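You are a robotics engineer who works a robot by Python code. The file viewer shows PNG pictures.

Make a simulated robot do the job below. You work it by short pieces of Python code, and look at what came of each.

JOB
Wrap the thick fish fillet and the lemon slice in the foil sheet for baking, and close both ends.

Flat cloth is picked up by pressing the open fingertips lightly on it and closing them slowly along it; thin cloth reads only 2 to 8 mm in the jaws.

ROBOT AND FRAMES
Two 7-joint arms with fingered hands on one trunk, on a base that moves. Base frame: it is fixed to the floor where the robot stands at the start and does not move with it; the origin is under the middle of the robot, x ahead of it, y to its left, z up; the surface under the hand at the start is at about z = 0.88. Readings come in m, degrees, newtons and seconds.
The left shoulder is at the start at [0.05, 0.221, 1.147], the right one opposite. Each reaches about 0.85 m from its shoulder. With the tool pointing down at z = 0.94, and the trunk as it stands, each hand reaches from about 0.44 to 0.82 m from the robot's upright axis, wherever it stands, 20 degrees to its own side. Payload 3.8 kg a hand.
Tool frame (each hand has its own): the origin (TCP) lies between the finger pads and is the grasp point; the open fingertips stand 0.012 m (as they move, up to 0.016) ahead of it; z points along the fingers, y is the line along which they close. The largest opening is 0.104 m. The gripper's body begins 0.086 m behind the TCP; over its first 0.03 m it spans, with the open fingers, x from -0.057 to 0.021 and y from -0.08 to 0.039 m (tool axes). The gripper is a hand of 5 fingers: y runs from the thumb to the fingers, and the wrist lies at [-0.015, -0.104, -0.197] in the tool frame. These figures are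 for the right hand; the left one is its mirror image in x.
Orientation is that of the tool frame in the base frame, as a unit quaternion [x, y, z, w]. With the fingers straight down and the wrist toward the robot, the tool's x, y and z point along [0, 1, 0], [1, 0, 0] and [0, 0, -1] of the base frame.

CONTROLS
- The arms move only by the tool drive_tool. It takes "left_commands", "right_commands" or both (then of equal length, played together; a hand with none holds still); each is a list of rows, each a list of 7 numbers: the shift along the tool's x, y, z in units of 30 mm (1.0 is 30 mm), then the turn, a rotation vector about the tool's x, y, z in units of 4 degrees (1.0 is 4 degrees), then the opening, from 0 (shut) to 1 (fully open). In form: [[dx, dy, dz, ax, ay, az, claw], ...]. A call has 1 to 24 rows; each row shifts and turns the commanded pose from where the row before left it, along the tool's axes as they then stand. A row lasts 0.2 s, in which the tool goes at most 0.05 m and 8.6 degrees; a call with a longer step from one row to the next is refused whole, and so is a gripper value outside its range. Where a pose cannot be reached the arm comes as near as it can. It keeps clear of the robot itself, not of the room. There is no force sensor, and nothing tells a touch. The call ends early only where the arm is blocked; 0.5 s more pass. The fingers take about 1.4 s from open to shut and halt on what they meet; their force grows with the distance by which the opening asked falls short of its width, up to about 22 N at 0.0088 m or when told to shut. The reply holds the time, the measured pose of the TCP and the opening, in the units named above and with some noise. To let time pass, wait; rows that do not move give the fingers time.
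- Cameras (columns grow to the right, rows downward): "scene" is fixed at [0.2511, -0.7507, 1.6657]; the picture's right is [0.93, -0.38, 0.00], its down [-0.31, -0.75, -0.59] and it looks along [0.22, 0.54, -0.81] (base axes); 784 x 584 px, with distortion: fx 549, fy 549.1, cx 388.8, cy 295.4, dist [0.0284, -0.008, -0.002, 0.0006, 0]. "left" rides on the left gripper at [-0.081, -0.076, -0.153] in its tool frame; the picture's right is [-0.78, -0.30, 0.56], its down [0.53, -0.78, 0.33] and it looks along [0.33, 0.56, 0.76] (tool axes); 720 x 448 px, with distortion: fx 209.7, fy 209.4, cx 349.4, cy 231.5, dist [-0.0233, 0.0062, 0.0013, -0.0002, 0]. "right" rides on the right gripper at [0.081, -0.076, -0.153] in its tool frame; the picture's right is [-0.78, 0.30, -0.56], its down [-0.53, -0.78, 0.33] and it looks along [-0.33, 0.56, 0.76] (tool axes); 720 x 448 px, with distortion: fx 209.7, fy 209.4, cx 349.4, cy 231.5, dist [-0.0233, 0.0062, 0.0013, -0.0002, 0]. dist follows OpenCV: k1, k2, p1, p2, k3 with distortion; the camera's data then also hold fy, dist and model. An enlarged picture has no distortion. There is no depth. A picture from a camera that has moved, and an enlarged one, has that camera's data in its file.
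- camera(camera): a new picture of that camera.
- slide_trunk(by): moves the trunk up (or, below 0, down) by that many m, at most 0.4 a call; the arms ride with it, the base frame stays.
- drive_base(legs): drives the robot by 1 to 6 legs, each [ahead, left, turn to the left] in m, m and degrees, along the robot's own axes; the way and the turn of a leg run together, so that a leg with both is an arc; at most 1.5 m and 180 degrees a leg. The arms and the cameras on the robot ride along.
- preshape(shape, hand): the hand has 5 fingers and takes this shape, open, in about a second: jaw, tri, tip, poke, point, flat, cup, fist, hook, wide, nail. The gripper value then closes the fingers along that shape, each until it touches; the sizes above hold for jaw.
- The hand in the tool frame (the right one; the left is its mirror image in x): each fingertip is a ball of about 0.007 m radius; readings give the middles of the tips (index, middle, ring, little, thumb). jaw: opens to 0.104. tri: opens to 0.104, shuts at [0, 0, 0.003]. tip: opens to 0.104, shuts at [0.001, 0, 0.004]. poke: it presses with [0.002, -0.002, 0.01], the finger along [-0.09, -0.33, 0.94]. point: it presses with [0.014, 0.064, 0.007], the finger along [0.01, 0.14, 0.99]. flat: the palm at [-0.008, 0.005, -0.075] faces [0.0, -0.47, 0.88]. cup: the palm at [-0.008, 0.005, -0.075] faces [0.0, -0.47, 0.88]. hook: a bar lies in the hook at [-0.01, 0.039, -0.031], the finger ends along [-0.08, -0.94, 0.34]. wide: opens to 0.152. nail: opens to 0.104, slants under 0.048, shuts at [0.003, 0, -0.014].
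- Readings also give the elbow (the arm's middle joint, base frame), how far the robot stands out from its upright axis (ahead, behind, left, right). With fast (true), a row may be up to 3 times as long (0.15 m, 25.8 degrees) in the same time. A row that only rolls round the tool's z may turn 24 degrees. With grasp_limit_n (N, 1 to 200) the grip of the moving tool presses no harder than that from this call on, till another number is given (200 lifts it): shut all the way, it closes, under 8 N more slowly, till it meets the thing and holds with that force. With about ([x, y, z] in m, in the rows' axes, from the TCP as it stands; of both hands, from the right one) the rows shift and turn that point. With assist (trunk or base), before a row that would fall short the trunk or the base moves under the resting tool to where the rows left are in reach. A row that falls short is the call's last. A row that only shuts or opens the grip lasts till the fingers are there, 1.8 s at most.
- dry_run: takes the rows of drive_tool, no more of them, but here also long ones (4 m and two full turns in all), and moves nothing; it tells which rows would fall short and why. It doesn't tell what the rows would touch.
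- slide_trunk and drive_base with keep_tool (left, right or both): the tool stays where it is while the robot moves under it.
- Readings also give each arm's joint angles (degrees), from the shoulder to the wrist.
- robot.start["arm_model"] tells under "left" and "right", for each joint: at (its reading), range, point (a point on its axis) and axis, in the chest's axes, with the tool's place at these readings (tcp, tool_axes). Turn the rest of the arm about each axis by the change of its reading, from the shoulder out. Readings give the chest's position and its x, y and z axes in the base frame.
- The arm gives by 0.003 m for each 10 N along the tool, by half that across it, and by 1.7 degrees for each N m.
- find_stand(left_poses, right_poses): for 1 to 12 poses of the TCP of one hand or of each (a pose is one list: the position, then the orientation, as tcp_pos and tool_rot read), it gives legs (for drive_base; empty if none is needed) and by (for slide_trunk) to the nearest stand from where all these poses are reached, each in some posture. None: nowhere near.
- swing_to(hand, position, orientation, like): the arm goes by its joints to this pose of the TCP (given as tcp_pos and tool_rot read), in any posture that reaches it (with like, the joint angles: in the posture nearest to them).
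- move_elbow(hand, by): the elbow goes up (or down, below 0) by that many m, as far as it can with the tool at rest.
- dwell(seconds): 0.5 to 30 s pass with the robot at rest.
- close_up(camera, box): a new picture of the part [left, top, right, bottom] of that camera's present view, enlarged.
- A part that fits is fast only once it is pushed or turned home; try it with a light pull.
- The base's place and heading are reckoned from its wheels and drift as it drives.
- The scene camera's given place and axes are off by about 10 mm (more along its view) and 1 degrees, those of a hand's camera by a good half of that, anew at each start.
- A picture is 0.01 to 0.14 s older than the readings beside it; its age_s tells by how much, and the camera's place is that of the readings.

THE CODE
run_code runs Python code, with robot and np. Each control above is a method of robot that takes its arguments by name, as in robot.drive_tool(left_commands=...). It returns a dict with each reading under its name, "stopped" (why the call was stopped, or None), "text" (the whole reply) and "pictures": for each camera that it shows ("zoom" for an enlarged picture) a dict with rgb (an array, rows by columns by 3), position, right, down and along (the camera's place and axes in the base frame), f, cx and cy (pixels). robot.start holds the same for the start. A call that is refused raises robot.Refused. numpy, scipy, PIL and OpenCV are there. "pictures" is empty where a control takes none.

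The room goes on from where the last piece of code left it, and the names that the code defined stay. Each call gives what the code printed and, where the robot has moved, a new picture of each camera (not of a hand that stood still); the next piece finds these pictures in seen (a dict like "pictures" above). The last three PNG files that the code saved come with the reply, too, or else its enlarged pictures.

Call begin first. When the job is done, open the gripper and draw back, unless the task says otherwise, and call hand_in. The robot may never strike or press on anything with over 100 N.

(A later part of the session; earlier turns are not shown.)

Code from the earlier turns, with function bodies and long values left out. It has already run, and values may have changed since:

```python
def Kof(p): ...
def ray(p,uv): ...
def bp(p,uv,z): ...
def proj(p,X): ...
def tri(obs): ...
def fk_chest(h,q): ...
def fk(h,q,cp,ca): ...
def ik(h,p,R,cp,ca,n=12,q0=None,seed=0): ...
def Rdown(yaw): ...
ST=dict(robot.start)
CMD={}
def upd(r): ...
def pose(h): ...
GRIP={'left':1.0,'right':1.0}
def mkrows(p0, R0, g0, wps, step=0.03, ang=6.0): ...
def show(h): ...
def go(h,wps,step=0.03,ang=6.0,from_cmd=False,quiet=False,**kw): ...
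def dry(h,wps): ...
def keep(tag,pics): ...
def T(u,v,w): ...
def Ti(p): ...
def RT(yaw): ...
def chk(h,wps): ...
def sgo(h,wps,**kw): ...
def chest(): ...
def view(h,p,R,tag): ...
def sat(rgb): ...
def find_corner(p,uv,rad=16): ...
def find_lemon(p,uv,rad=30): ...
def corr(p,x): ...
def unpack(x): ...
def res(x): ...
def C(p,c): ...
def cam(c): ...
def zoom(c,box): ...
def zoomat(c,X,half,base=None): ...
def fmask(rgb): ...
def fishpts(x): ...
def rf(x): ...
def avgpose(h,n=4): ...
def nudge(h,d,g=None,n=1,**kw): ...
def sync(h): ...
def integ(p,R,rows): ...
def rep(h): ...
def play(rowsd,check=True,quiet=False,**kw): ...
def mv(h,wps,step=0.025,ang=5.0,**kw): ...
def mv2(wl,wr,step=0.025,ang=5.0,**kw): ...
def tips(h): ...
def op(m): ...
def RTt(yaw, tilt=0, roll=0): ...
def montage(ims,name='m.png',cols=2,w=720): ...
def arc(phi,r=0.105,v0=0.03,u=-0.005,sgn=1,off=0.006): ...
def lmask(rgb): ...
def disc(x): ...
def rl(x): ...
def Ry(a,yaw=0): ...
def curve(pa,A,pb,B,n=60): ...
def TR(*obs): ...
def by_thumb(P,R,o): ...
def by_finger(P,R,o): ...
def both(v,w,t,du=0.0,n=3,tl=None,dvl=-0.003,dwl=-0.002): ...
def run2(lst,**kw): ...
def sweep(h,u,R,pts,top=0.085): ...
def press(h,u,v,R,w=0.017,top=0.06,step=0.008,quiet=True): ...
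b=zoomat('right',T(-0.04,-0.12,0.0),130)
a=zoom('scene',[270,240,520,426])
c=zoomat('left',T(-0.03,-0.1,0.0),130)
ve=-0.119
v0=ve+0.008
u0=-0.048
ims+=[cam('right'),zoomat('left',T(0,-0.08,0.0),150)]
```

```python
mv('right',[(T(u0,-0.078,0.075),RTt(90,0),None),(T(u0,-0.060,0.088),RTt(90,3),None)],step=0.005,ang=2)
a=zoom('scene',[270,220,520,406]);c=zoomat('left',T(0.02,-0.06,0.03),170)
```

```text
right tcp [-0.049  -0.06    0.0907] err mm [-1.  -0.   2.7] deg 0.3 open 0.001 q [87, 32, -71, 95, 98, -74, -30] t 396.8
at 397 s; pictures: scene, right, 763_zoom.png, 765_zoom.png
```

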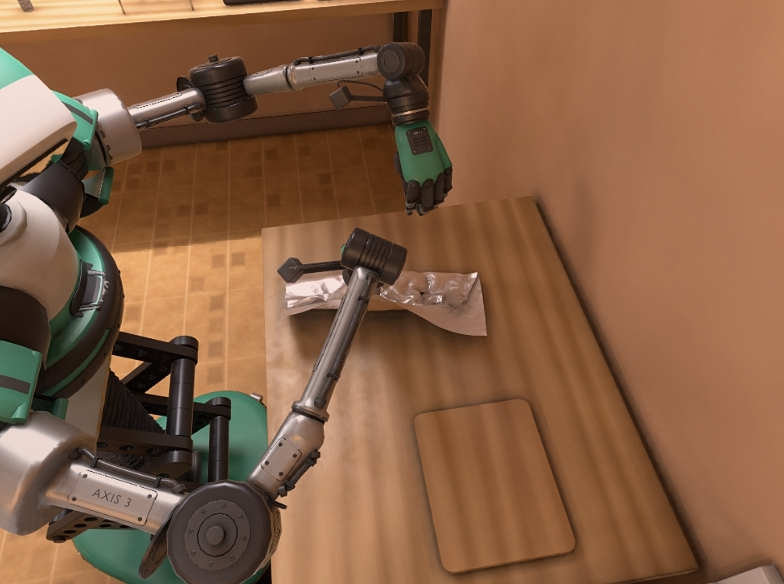

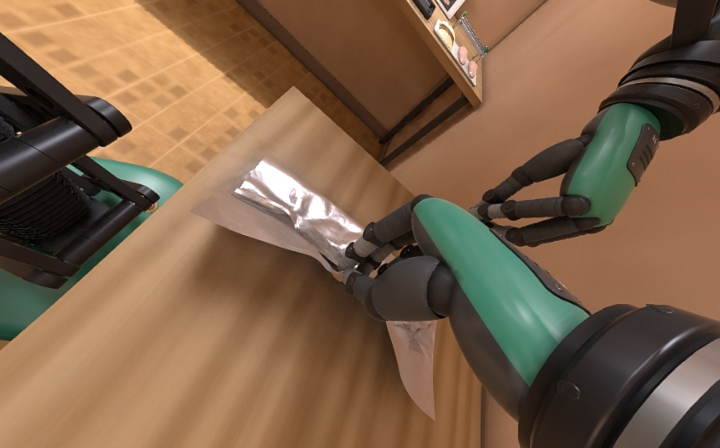

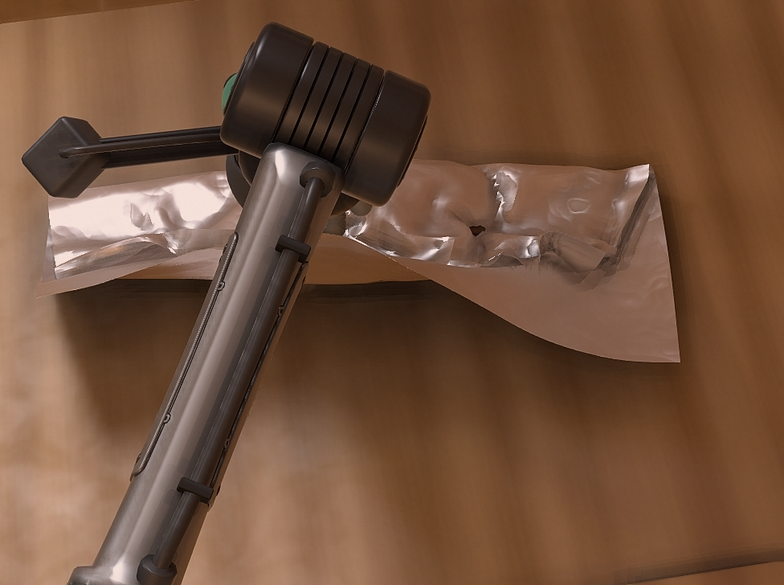

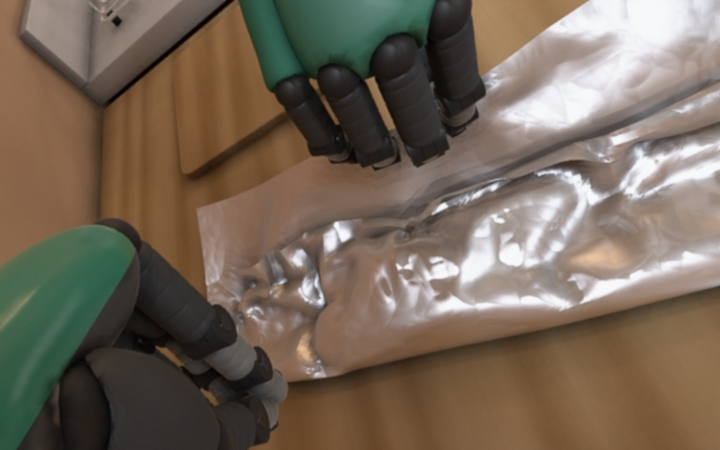

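```python
rr=C(seen['right'],'right')
print('FR',TR((a,(680,362)),(c,(197,208)),(rr,(436,422))))
print(curve(a,[(345,237),(400,262),(450,289),(500,320),(550,342),(600,357),(640,361)],c,[(325,152),(290,168),(260,185),(230,198),(197,208)]))
print('NR',TR((a,(36,297)),(rr,(189,211))))
print('far fold',TR((a,(650,164)),(c,(228,345))), Ti(bp(a,[(650,164)],0.895)),'near fold',TR((a,(48,197)),(rr,(264,157))))
```

```text
FR [ 0.1416 -0.1434  0.0519  0.0012]
[[-0.0041 -0.0704  0.0988  0.0142]
 [ 0.0101 -0.0835  0.087   0.0025]
 [ 0.0309 -0.0971  0.0767  0.0001]
 [ 0.0541 -0.1118  0.0646  0.    ]
 [ 0.0781 -0.1229  0.0551  0.    ]
 [ 0.1023 -0.1325  0.0496  0.    ]
 [ 0.1217 -0.1381  0.0494  0.0001]]
NR [-0.17   -0.0847  0.0989  0.0019]
far fold [ 0.1519 -0.0114  0.0364  0.0116] [[0.1707 0.0113 0.015 ]] near fold [-0.1683  0.0197  0.044   0.0012]
at 397 s; pictures: none, as the robot has not moved
```

```python
mv('right',[(T(u0,-0.048,0.079),RTt(90,5),None)],step=0.004,ang=2)
a=zoom('scene',[270,220,520,406]);c=zoomat('left',T(0.0,-0.03,0.03),220);rr=cam('right')
```

```text
right tcp [-0.0473 -0.0486  0.0815] err mm [ 0.7 -0.6  2.5] deg 0.3 open 0.001 q [87, 29, -72, 93, 96, -74, -29] t 398.2
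at 399 s; pictures: scene, right, 769_zoom.png, 771_zoom.png
```

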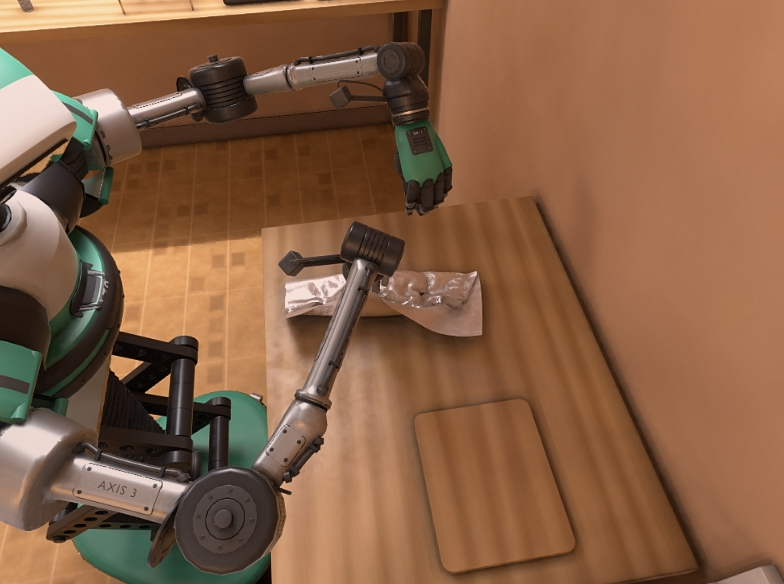

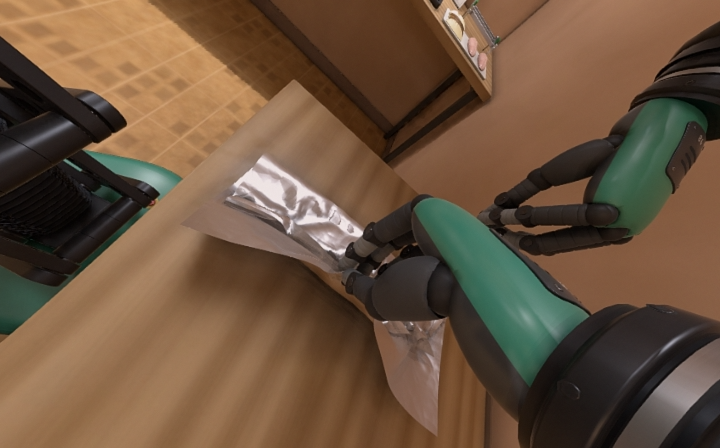

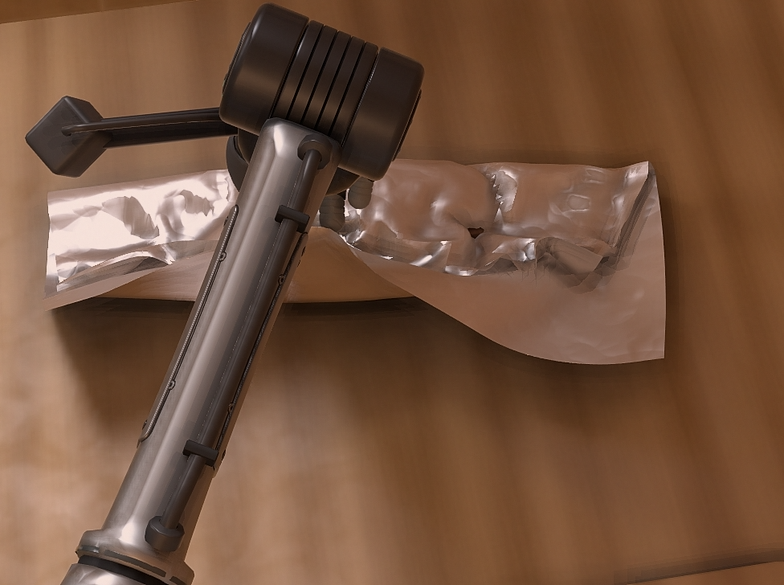

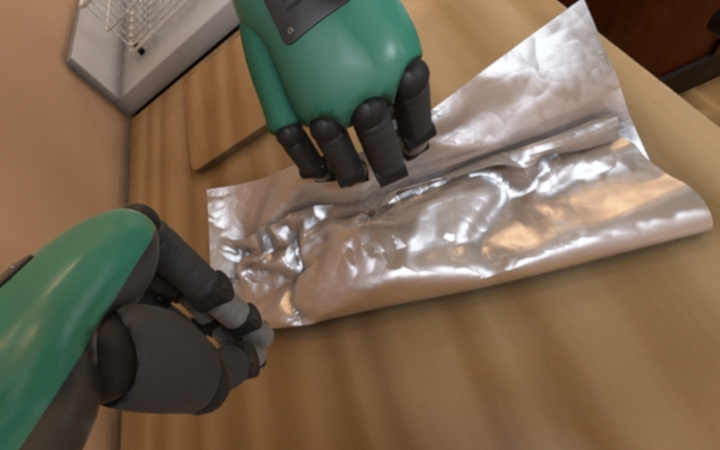

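```python
print('FR',TR((a,(664,358)),(c,(207,189)),(rr,(437,437))))
print(curve(a,[(400,285),(450,319),(500,346),(550,361),(600,364),(640,361)],c,[(300,162),(270,175),(240,183),(207,189)]))
print('NR',TR((a,(44,311)),(rr,(180,224)),(c,(583,0))),'near fold',TR((a,(48,193)),(rr,(263,155)),(c,(712,222))))
print('far fold',Ti(bp(a,[(650,161)],0.90)))
Rl=RTt(-90,18,14)
mv('left',[(T(0.085,-0.02,0.14),RTt(-90,8,10),op(0.06)),by_finger(T(0.09,-0.160,0.10),Rl,0.06)])
c=zoom('left',[230,130,530,370])
```

```text
FR [ 0.1321 -0.1434  0.0572  0.0011]
[[ 0.0132 -0.0878  0.0741  0.0064]
 [ 0.0301 -0.104   0.0598  0.    ]
 [ 0.0538 -0.1177  0.0496  0.0001]
 [ 0.0776 -0.1286  0.0461  0.0001]
 [ 0.1016 -0.1359  0.0484  0.0001]
 [ 0.1207 -0.1404  0.0533  0.    ]]
NR [-0.1705 -0.0798  0.0808  0.0016] near fold [-0.1739  0.0498  0.0091  0.0025]
far fold [[0.1696 0.0096 0.02  ]]
left tcp [ 0.0907 -0.1234  0.1111] err mm [ 1.7  2.6 -4. ] deg 0.3 open 0.0597 q [98, 1, -74, 50, 84, -80, -49] t 404.3
at 404 s; pictures: scene, left, 776_zoom.png
```

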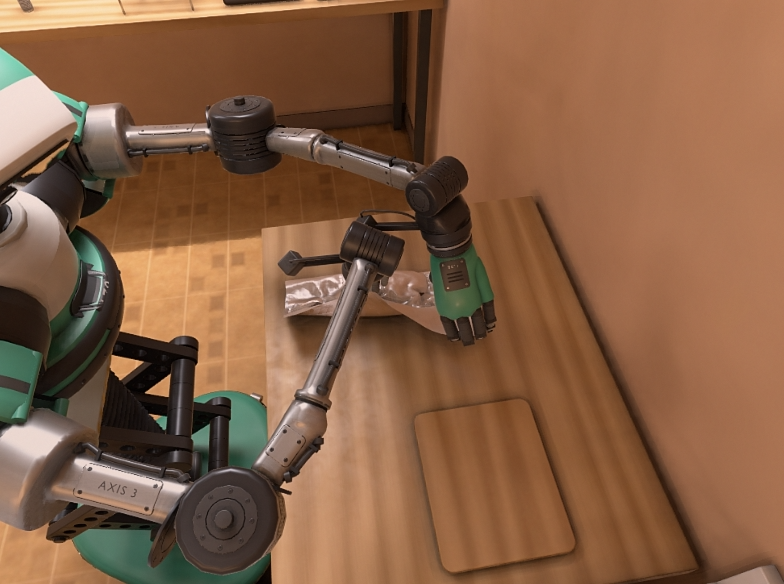

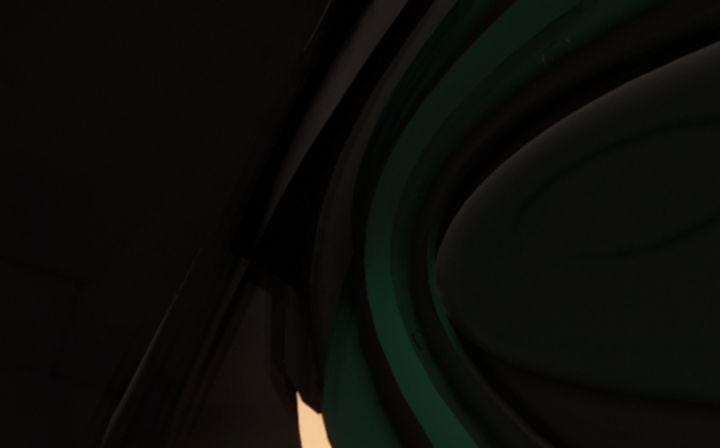

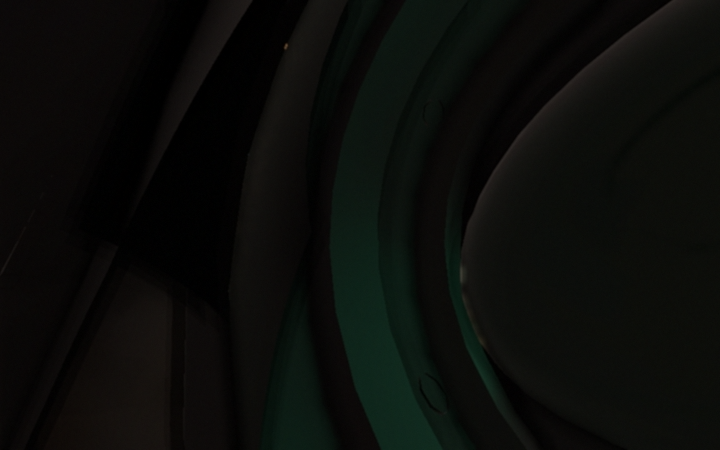

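```python
rep('right')
def campos(h,p=None,R=None):
    if p is None: p,R=CMD[h]
    return Ti(p+R@np.array([0.081 if h=='right' else -0.081,-0.076,-0.153]))
def wrist(h,p=None,R=None):
    if p is None: p,R=CMD[h]
    return Ti(p+R@np.array([-0.015 if h=='right' else 0.015,-0.104,-0.197]))
print(campos('left'),wrist('right'))
mv('left',[(T(0.10,-0.04,0.135),RTt(-90,8,8),None),(T(0.10,0.02,0.14),RTt(-85,0,4),None)],step=0.012,ang=3)
rep('right');print(campos('left'),wrist('right'))
```

```text
right tcp [-0.0478 -0.0485  0.0818] err mm [ 0.2 -0.5  2.8] deg 0.3 open 0.001 q [87, 29, -72, 93, 96, -74, -29] t 404.3
[-0.0266 -0.0935  0.2612] [-0.033  -0.1344  0.2843]
left tcp [0.1004 0.0224 0.1382] err mm [ 0.4  2.4 -1.8] deg 0.2 open 0.0597 q [92, 24, -61, 57, 98, -84, -55] t 411.0
right tcp [-0.0477 -0.0484  0.0817] err mm [ 0.3 -0.4  2.7] deg 0.3 open 0.001 q [87, 29, -72, 93, 96, -74, -29] t 411.0
[0.0022 0.0877 0.287 ] [-0.033  -0.1344  0.2843]
at 411 s; pictures: scene, left
```

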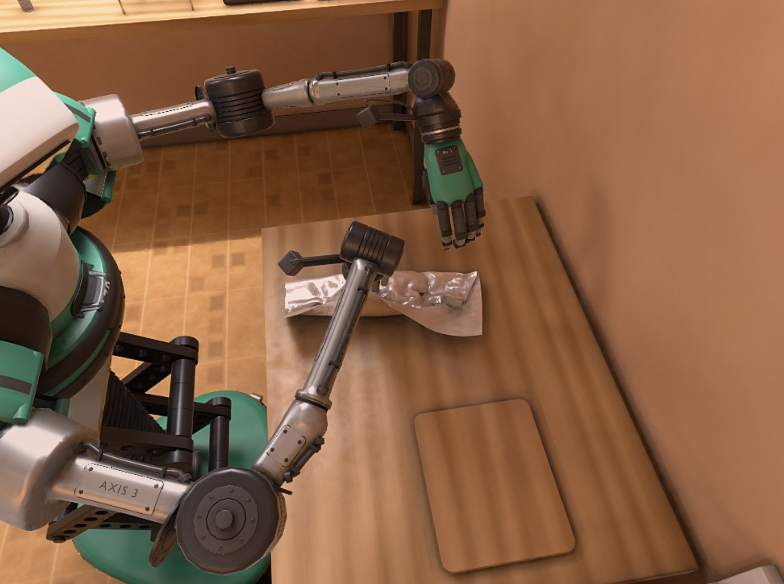

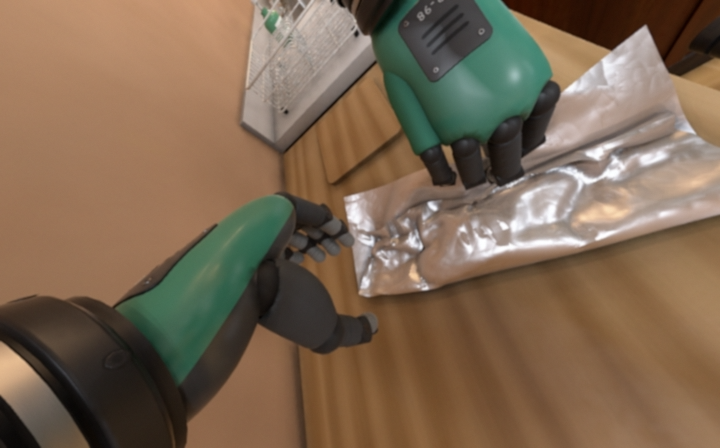

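```python
def spheres(h,p,R,g):
    o=g*0.052;s=1 if h=='right' else -1
    L=[]
    for x in (0.008,-0.012,-0.03,-0.046):
        L+=[((x,o+0.007,0.002),0.009),((x,0.025+o*0.8,-0.025),0.011),((x,0.03+o*0.25,-0.05),0.011),((x,0.028,-0.072),0.012)]
    L+=[((0,-o-0.007,0.002),0.009),((0.003,-0.02-o*0.7,-0.03),0.012),((0.005,-0.035-o*0.3,-0.07),0.02)]
    for x in (0.0,-0.035):
        L+=[((x,0.008,-0.09),0.024),((x,-0.025,-0.115),0.026)]
    L+=[((-0.015,-0.055,-0.145),0.04),((-0.015,-0.08,-0.172),0.042),((-0.015,-0.104,-0.197),0.058),((0.088,-0.085,-0.165),0.026),((0.05,-0.085,-0.17),0.015)]
    c=np.array([l[0] for l in L])*[s,1,1];r=np.array([l[1] for l in L])
    c=p+c@R.T
    w=p+R@np.array([-0.015*s,-0.104,-0.197]);e=np.array(ST[h+'_elbow']);d=(e-w)/np.linalg.norm(e-w)
    return np.vstack([c,[w+d*t for t in(0.06,0.11,0.16,0.21)]]),np.r_[r,[0.032]*4]
def clearance(rowsd):
    n=max(len(v) for v in rowsd.values());st={h:(*CMD[h],GRIP[h]) for h in CMD};best=(9,0,0,0)
    for i in range(n):
        for h,v in rowsd.items():
            if i<len(v): st[h]=(*integ(st[h][0],st[h][1],[v[i]]),v[i][6])
        (c1,r1),(c2,r2)=spheres('left',*st['left']),spheres('right',*st['right'])
        D=np.linalg.norm(c1[:,None]-c2[None],axis=2)-r1[:,None]-r2[None]
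        j=np.unravel_index(D.argmin(),D.shape)
        if D.min()<best[0]: best=(round(float(D.min()),4),i,int(j[0]),int(j[1]))
    return best
_play=play
def play(rowsd,minc=0.008,**kw):
    b=clearance(rowsd)
    if b[0]<minc: print('clearance',b);raise RuntimeError('hands too near')
    return _play(rowsd,**kw)
def clr(h,wps): return clearance({h:mkrows(*CMD[h],GRIP[h],wps,0.015,4)[0]})
print(curve(rr,[(200,231),(220,238),(255,247),(290,257),(320,268)],c if False else C(seen['left'],'left'),[(646,25),(620,45),(590,68),(560,92)]))
for tl in (0,-10):
    Rl=RTt(-90,tl)
    print(clr('left',[(T(0.0,0.12,0.14),RTt(-90,0),op(0.035)),(T(-0.14,0.08,0.12),Rl,None),(T(-0.14,-0.072,0.108),Rl,None),(T(-0.14,-0.072,0.07),Rl,None)]))
```

```text
[[-0.1581 -0.0781  0.0802  0.    ]
 [-0.1463 -0.076   0.0806  0.    ]
 [-0.1252 -0.0705  0.0834  0.    ]
 [-0.1053 -0.0643  0.0917  0.0039]
 [-0.0921 -0.0596  0.1054  0.0113]]
(0.0072, 29, 21, 20)
(0.0071, 30, 21, 20)
at 411 s; pictures: none, as the robot has not moved
```

```python
mv('left',[(T(0.05,0.11,0.14),RTt(-90,0),None)])
r=upd(robot.preshape(shape='tri',hand='left'));GRIP['left']=1.0
mv('right',[(None,RTt(90,-3),None)],ang=3)
Rl=RTt(-90,0,9)
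w1=[(None,None,op(0.035)),(T(-0.14,0.09,0.125),Rl,None),(T(-0.14,-0.070,0.112),Rl,None)]
print(clr('left',w1+[(T(-0.14,-0.07,0.068),Rl,None)]))
mv('left',w1,step=0.015)
ims=[cam('left'),cam('right')]
mv('left',[(T(-0.14,-0.070,0.071),Rl,None)],step=0.006)
print(tips('left')[[0,1,4]])
ims+=[zoom('left',[250,170,490,370]),zoom('right',[130,130,400,330])]
montage(ims)
```

```text
left tcp [0.0501 0.1117 0.1351] err mm [ 0.1  1.7 -4.9] deg 0.3 open 0.0597 q [87, 38, -58, 68, 104, -92, -60] t 415.9
right tcp [-0.0468 -0.0494  0.0805] err mm [ 1.2 -1.4  1.5] deg 0.3 open 0.001 q [82, 33, -69, 96, 98, -69, -33] t 418.1
(0.015, 22, 13, 18)
left tcp [-0.1397 -0.067   0.1076] err mm [ 0.3  3.  -4.4] deg 0.2 open 0.0363 q [79, 43, -63, 124, 86, -71, -16] t 425.6
left tcp [-0.1406 -0.0683  0.0667] err mm [-0.6  1.7 -4.3] deg 0.3 open 0.0363 q [75, 44, -66, 125, 82, -68, -17] t 427.4
[[-0.1489 -0.093   0.0606]
 [-0.1317 -0.0935  0.0642]
 [-0.1403 -0.0428  0.0631]]
at 428 s; pictures: scene, right, left, m.png
```

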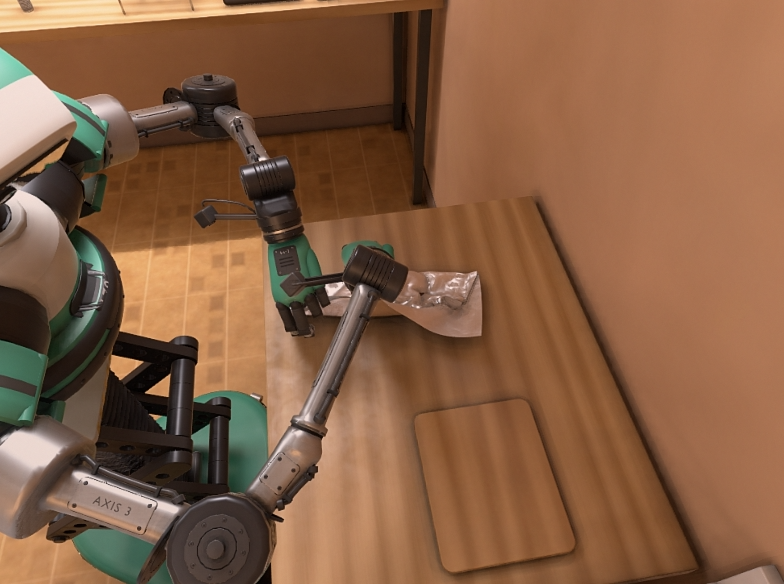

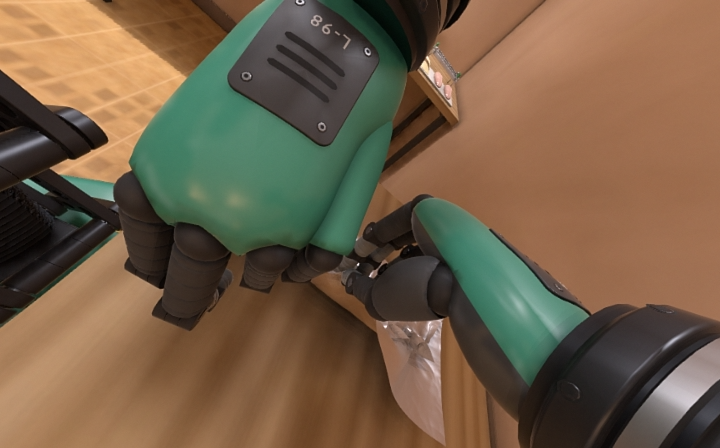

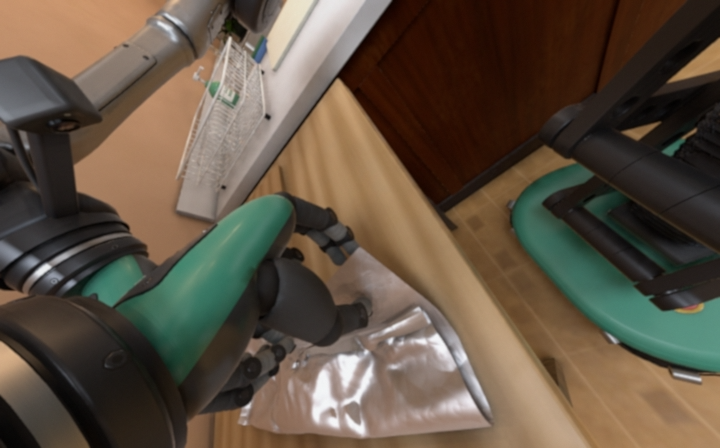

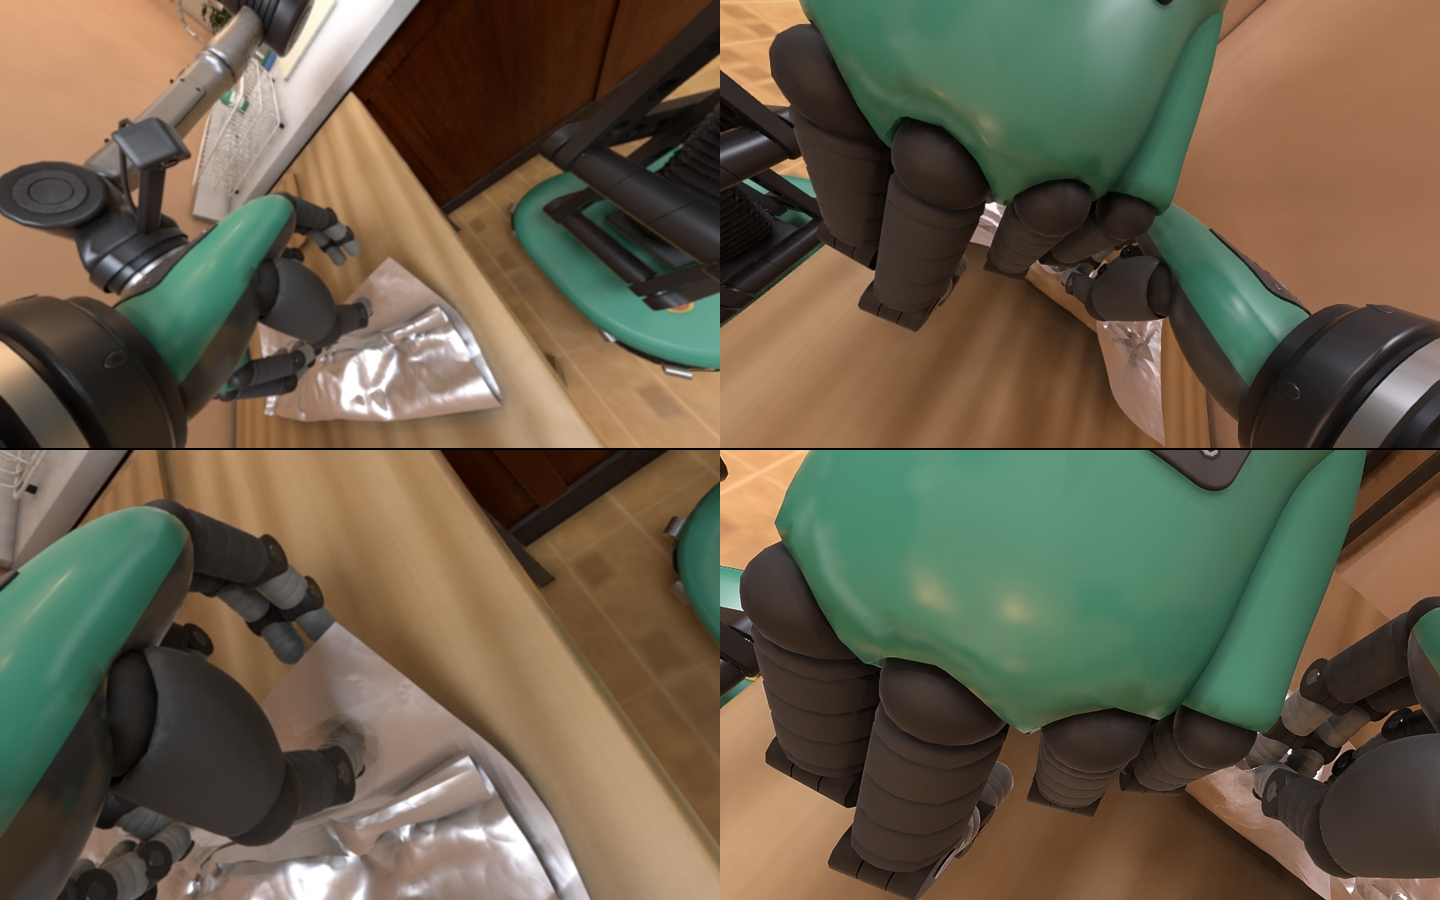

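```python
mv('left',[(T(-0.14,-0.064,0.072),None,op(0.008),5),(T(-0.14,-0.062,0.073),None,0.0,2),(None,None,0,2)],grasp_limit_n=10)
ims=[zoom('left',[250,170,490,370])]
mv('right',[(None,None,op(0.02),4),(None,None,None,2)])
mv('right',[(T(-0.04,-0.055,0.115),None,None)],step=0.006)
mv('right',[(T(0.04,-0.10,0.13),None,None),(T(0.08,-0.22,0.10),RTt(90,-15),op(0.06))],step=0.018)
ims+=[cam('left')]
montage(ims)
a=zoom('scene',[270,220,520,406]);b=zoomat('right',T(0.03,-0.08,0.04),170)
```

```text
left tcp [-0.1398 -0.0606  0.0698] err mm [ 0.2  1.4 -3.2] deg 0.2 open 0.0002 q [76, 46, -66, 125, 83, -67, -18] t 432.7
right tcp [-0.0467 -0.0492  0.0821] err mm [ 1.3 -1.2  3.1] deg 0.3 open 0.0202 q [82, 33, -68, 96, 98, -69, -33] t 434.9
right tcp [-0.0399 -0.0554  0.1185] err mm [ 0.1 -0.4  3.5] deg 0.3 open 0.0202 q [86, 33, -67, 94, 102, -72, -32] t 436.8
right tcp [ 0.0797 -0.2222  0.1004] err mm [-0.3 -2.2  0.4] deg 0.5 open 0.0579 q [83, 34, -56, 55, 115, -86, -72] t 440.2
at 440 s; pictures: scene, right, left, m.png
```

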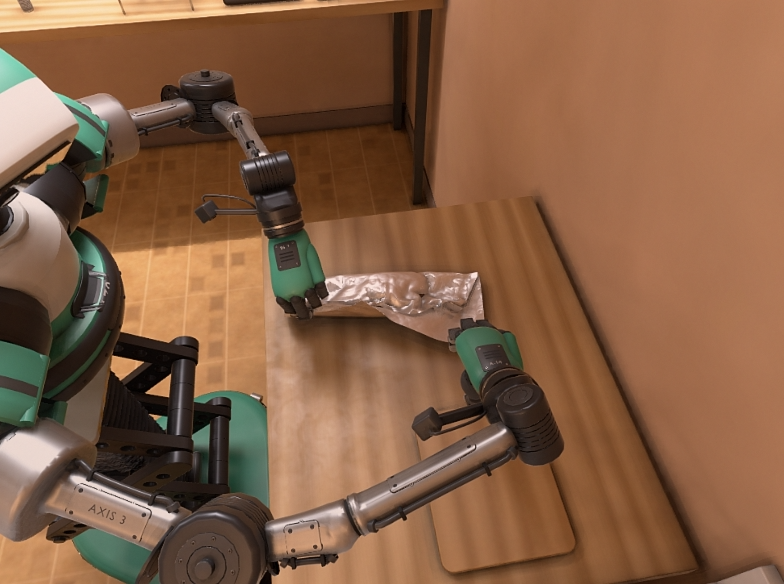

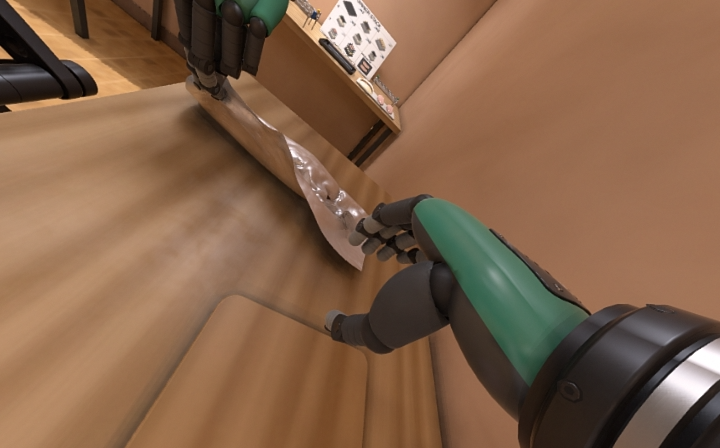

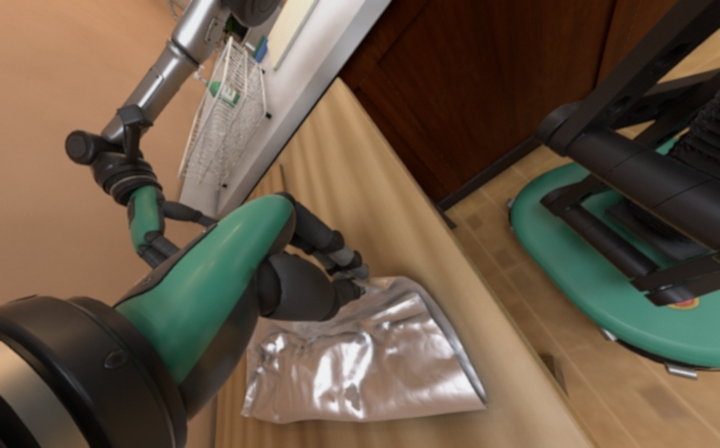

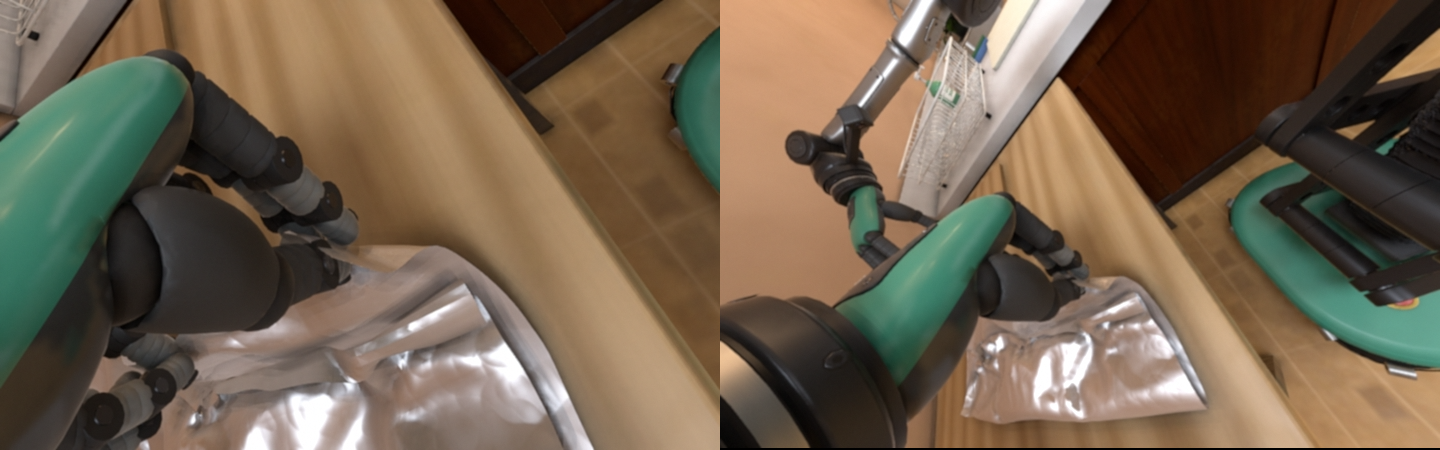

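```python
mv('right',[(T(0.08,-0.29,0.10),None,None)])
a=zoom('scene',[270,220,520,406]);b=zoomat('right',T(0.03,-0.08,0.04),120)
```

```text
right tcp [ 0.0791 -0.2918  0.0988] err mm [-0.9 -1.8 -1.2] deg 0.4 open 0.0579 q [84, 37, -56, 47, 116, -93, -79] t 441.4
at 441 s; pictures: scene, right, 813_zoom.png, 815_zoom.png
```

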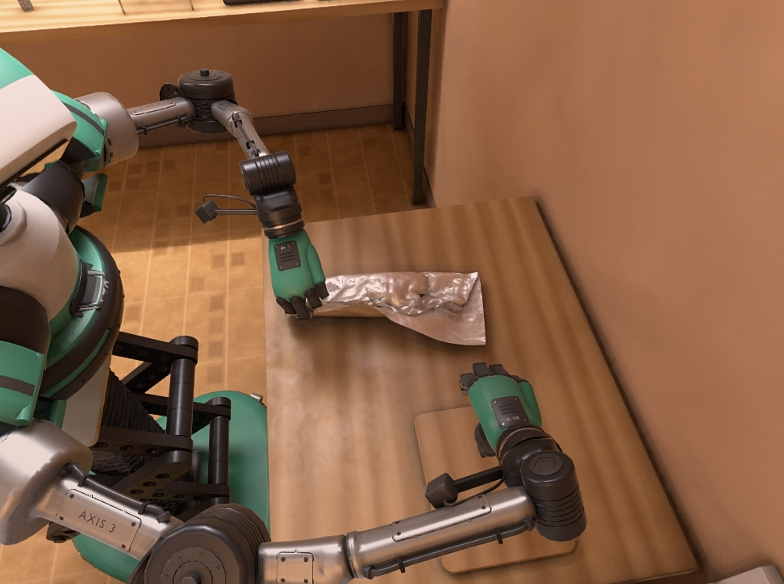

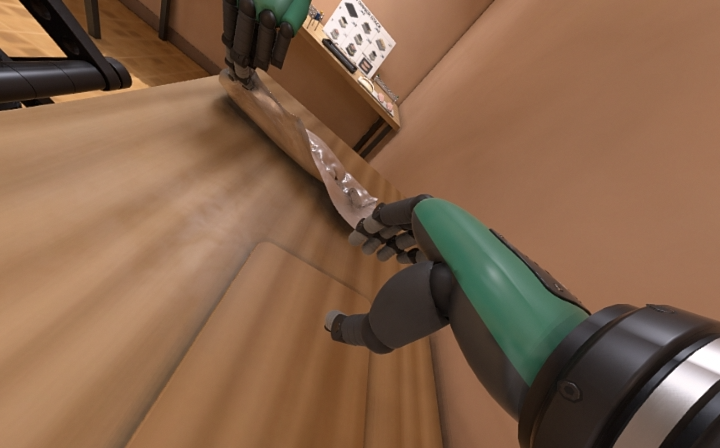

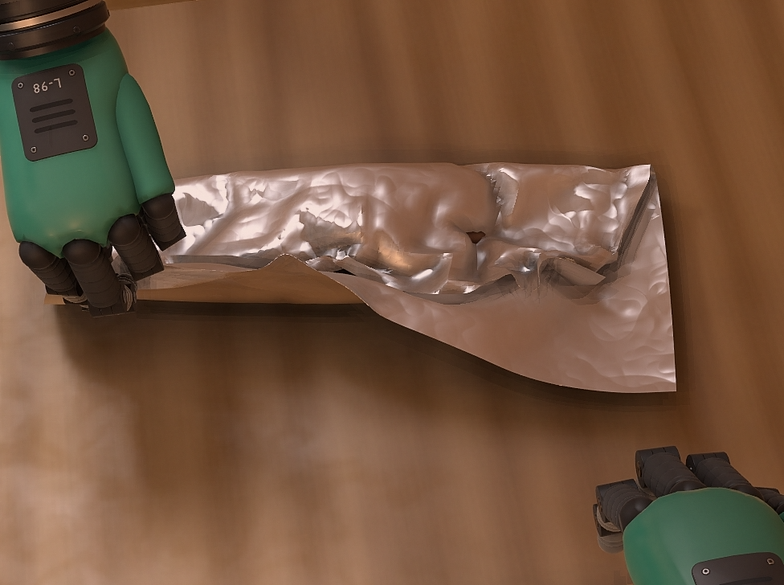

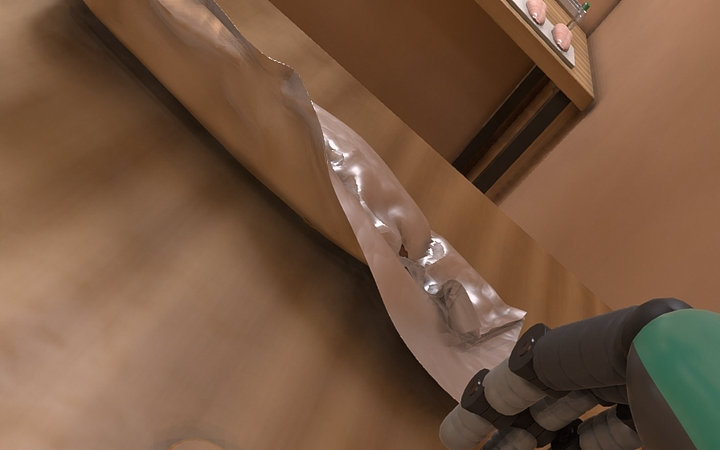

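```python
print(curve(b,[(292,68),(318,130),(335,190),(360,245),(385,305),(410,352),(440,386),(458,402)],a,[(285,254),(330,275),(375,312),(450,345),(500,367),(550,384),(600,391),(676,391)]))
print(TR((a,(650,164)),(b,(526,313))))
print(Ti(bp(a,[(200,302),(350,303)],0.89)))
```

```text
[[-0.0472 -0.0645  0.0791  0.0001]
 [-0.0195 -0.0858  0.0722  0.    ]
 [ 0.0038 -0.1019  0.0602  0.    ]
 [ 0.0296 -0.1151  0.0516  0.0001]
 [ 0.0583 -0.1266  0.0387  0.    ]
 [ 0.0847 -0.1339  0.0287  0.    ]
 [ 0.1097 -0.1396  0.0261  0.0001]
 [ 0.1233 -0.142   0.0262  0.    ]]
[0.169  0.003  0.025  0.0017]
[[-0.0947 -0.0384  0.01  ]
 [-0.014  -0.0525  0.01  ]]
at 441 s; pictures: none, as the robot has not moved
```

```python
r=upd(robot.preshape(shape='tri',hand='right'));GRIP['right']=1.0
Rr=RTt(90,-35,-5)
mv('right',[by_thumb(T(0.05,-0.19,0.05),RTt(90,-28,-3),0.085),by_thumb(T(0.05,-0.155,0.016),Rr,0.085)],step=0.012,ang=3)
mv('right',[by_thumb(T(0.055,-0.108,0.014),Rr,0.085)],step=0.006)
print(tips('right')[[0,1,4]])
ims=[zoom('right',[200,130,460,400])]
mv('right',[by_thumb(T(0.08,-0.108,0.022),RTt(90,-33,-8),0.08),by_thumb(T(0.10,-0.103,0.040),RTt(90,-27,-10),0.07)],step=0.005,ang=3)
ims+=[zoom('right',[200,130,460,400])]
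mv('right',[by_thumb(T(0.112,-0.09,0.053),RTt(90,-18,-12),0.05),by_thumb(T(0.118,-0.075,0.060),RTt(90,-8,-12),0.032)],step=0.005,ang=3)
ims+=[zoom('right',[200,130,460,400]),zoom('scene',[270,220,520,406])]
montage(ims)
```

```text
right tcp [ 0.0504 -0.1174  0.0483] err mm [ 0.6 -1.3  1.5] deg 0.2 open 0.0872 q [63, 34, -50, 72, 124, -64, -78] t 446.3
right tcp [ 0.055  -0.0714  0.0477] err mm [ 0.2 -2.2  2.9] deg 0.3 open 0.0872 q [65, 30, -53, 70, 122, -60, -76] t 448.4
[[ 0.0458 -0.0275  0.0718]
 [ 0.0646 -0.0304  0.0737]
 [ 0.0547 -0.1098  0.0168]]
right tcp [ 0.0989 -0.0686  0.0638] err mm [-0.6 -1.6  2.1] deg 0.4 open 0.0703 q [73, 24, -56, 62, 115, -61, -74] t 451.0
right tcp [ 0.1166 -0.0544  0.0683] err mm [-0.8 -1.8  2.2] deg 0.4 open 0.0328 q [85, 17, -66, 56, 101, -64, -64] t 453.0
at 453 s; pictures: scene, right, m.png
```

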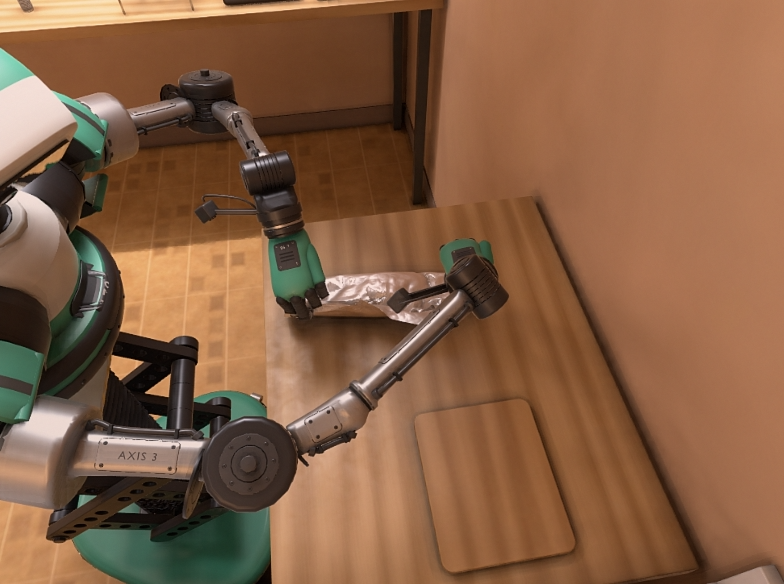

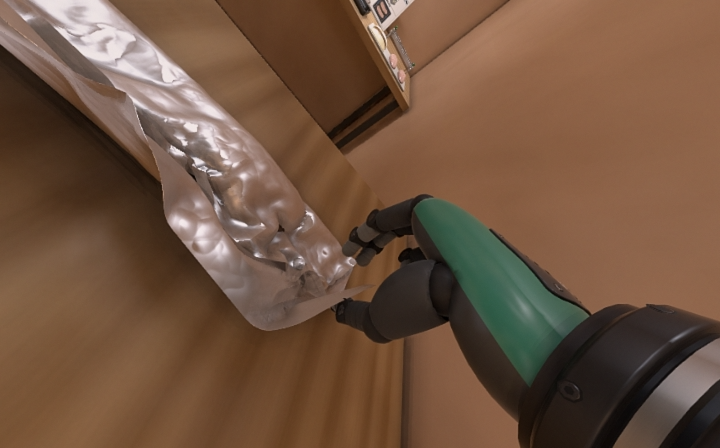

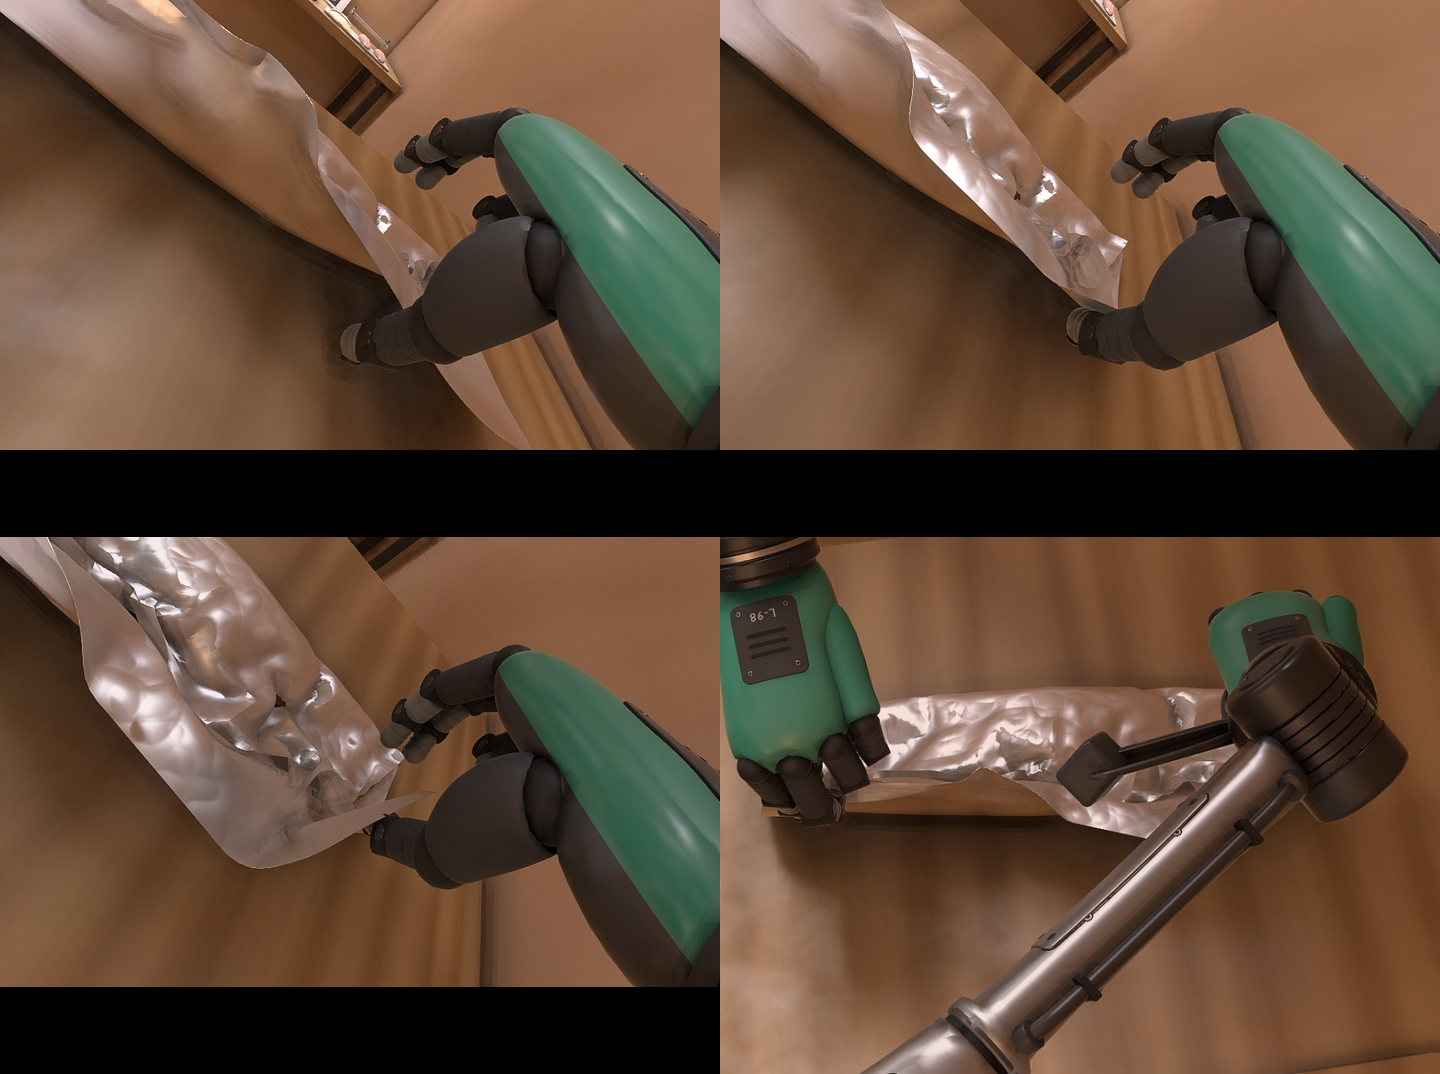

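```python
Rr=RTt(90,-6,-13)
mv('right',[by_thumb(T(0.118,-0.072,0.060),Rr,0.010)+(5,),by_thumb(T(0.118,-0.07,0.060),Rr,0.0)+(2,),(None,None,0,2)],grasp_limit_n=10)
ims=[zoom('right',[200,130,460,400])]
mv('right',[(T(0.132,-0.062,0.068),RTt(90,-3,-15),None)],step=0.003)
ims+=[zoom('right',[200,130,460,400]),cam('right'),zoom('scene',[270,220,520,406])]
montage(ims)
```

```text
right tcp [ 0.117  -0.064   0.0656] err mm [-0.3 -0.6  2. ] deg 0.1 open 0.0002 q [87, 19, -70, 58, 102, -64, -63] t 455.5
right tcp [ 0.1322 -0.0615  0.0698] err mm [0.2 0.5 1.8] deg 0.3 open 0.0002 q [89, 15, -71, 52, 100, -65, -65] t 457.5
at 458 s; pictures: scene, right, m.png
```

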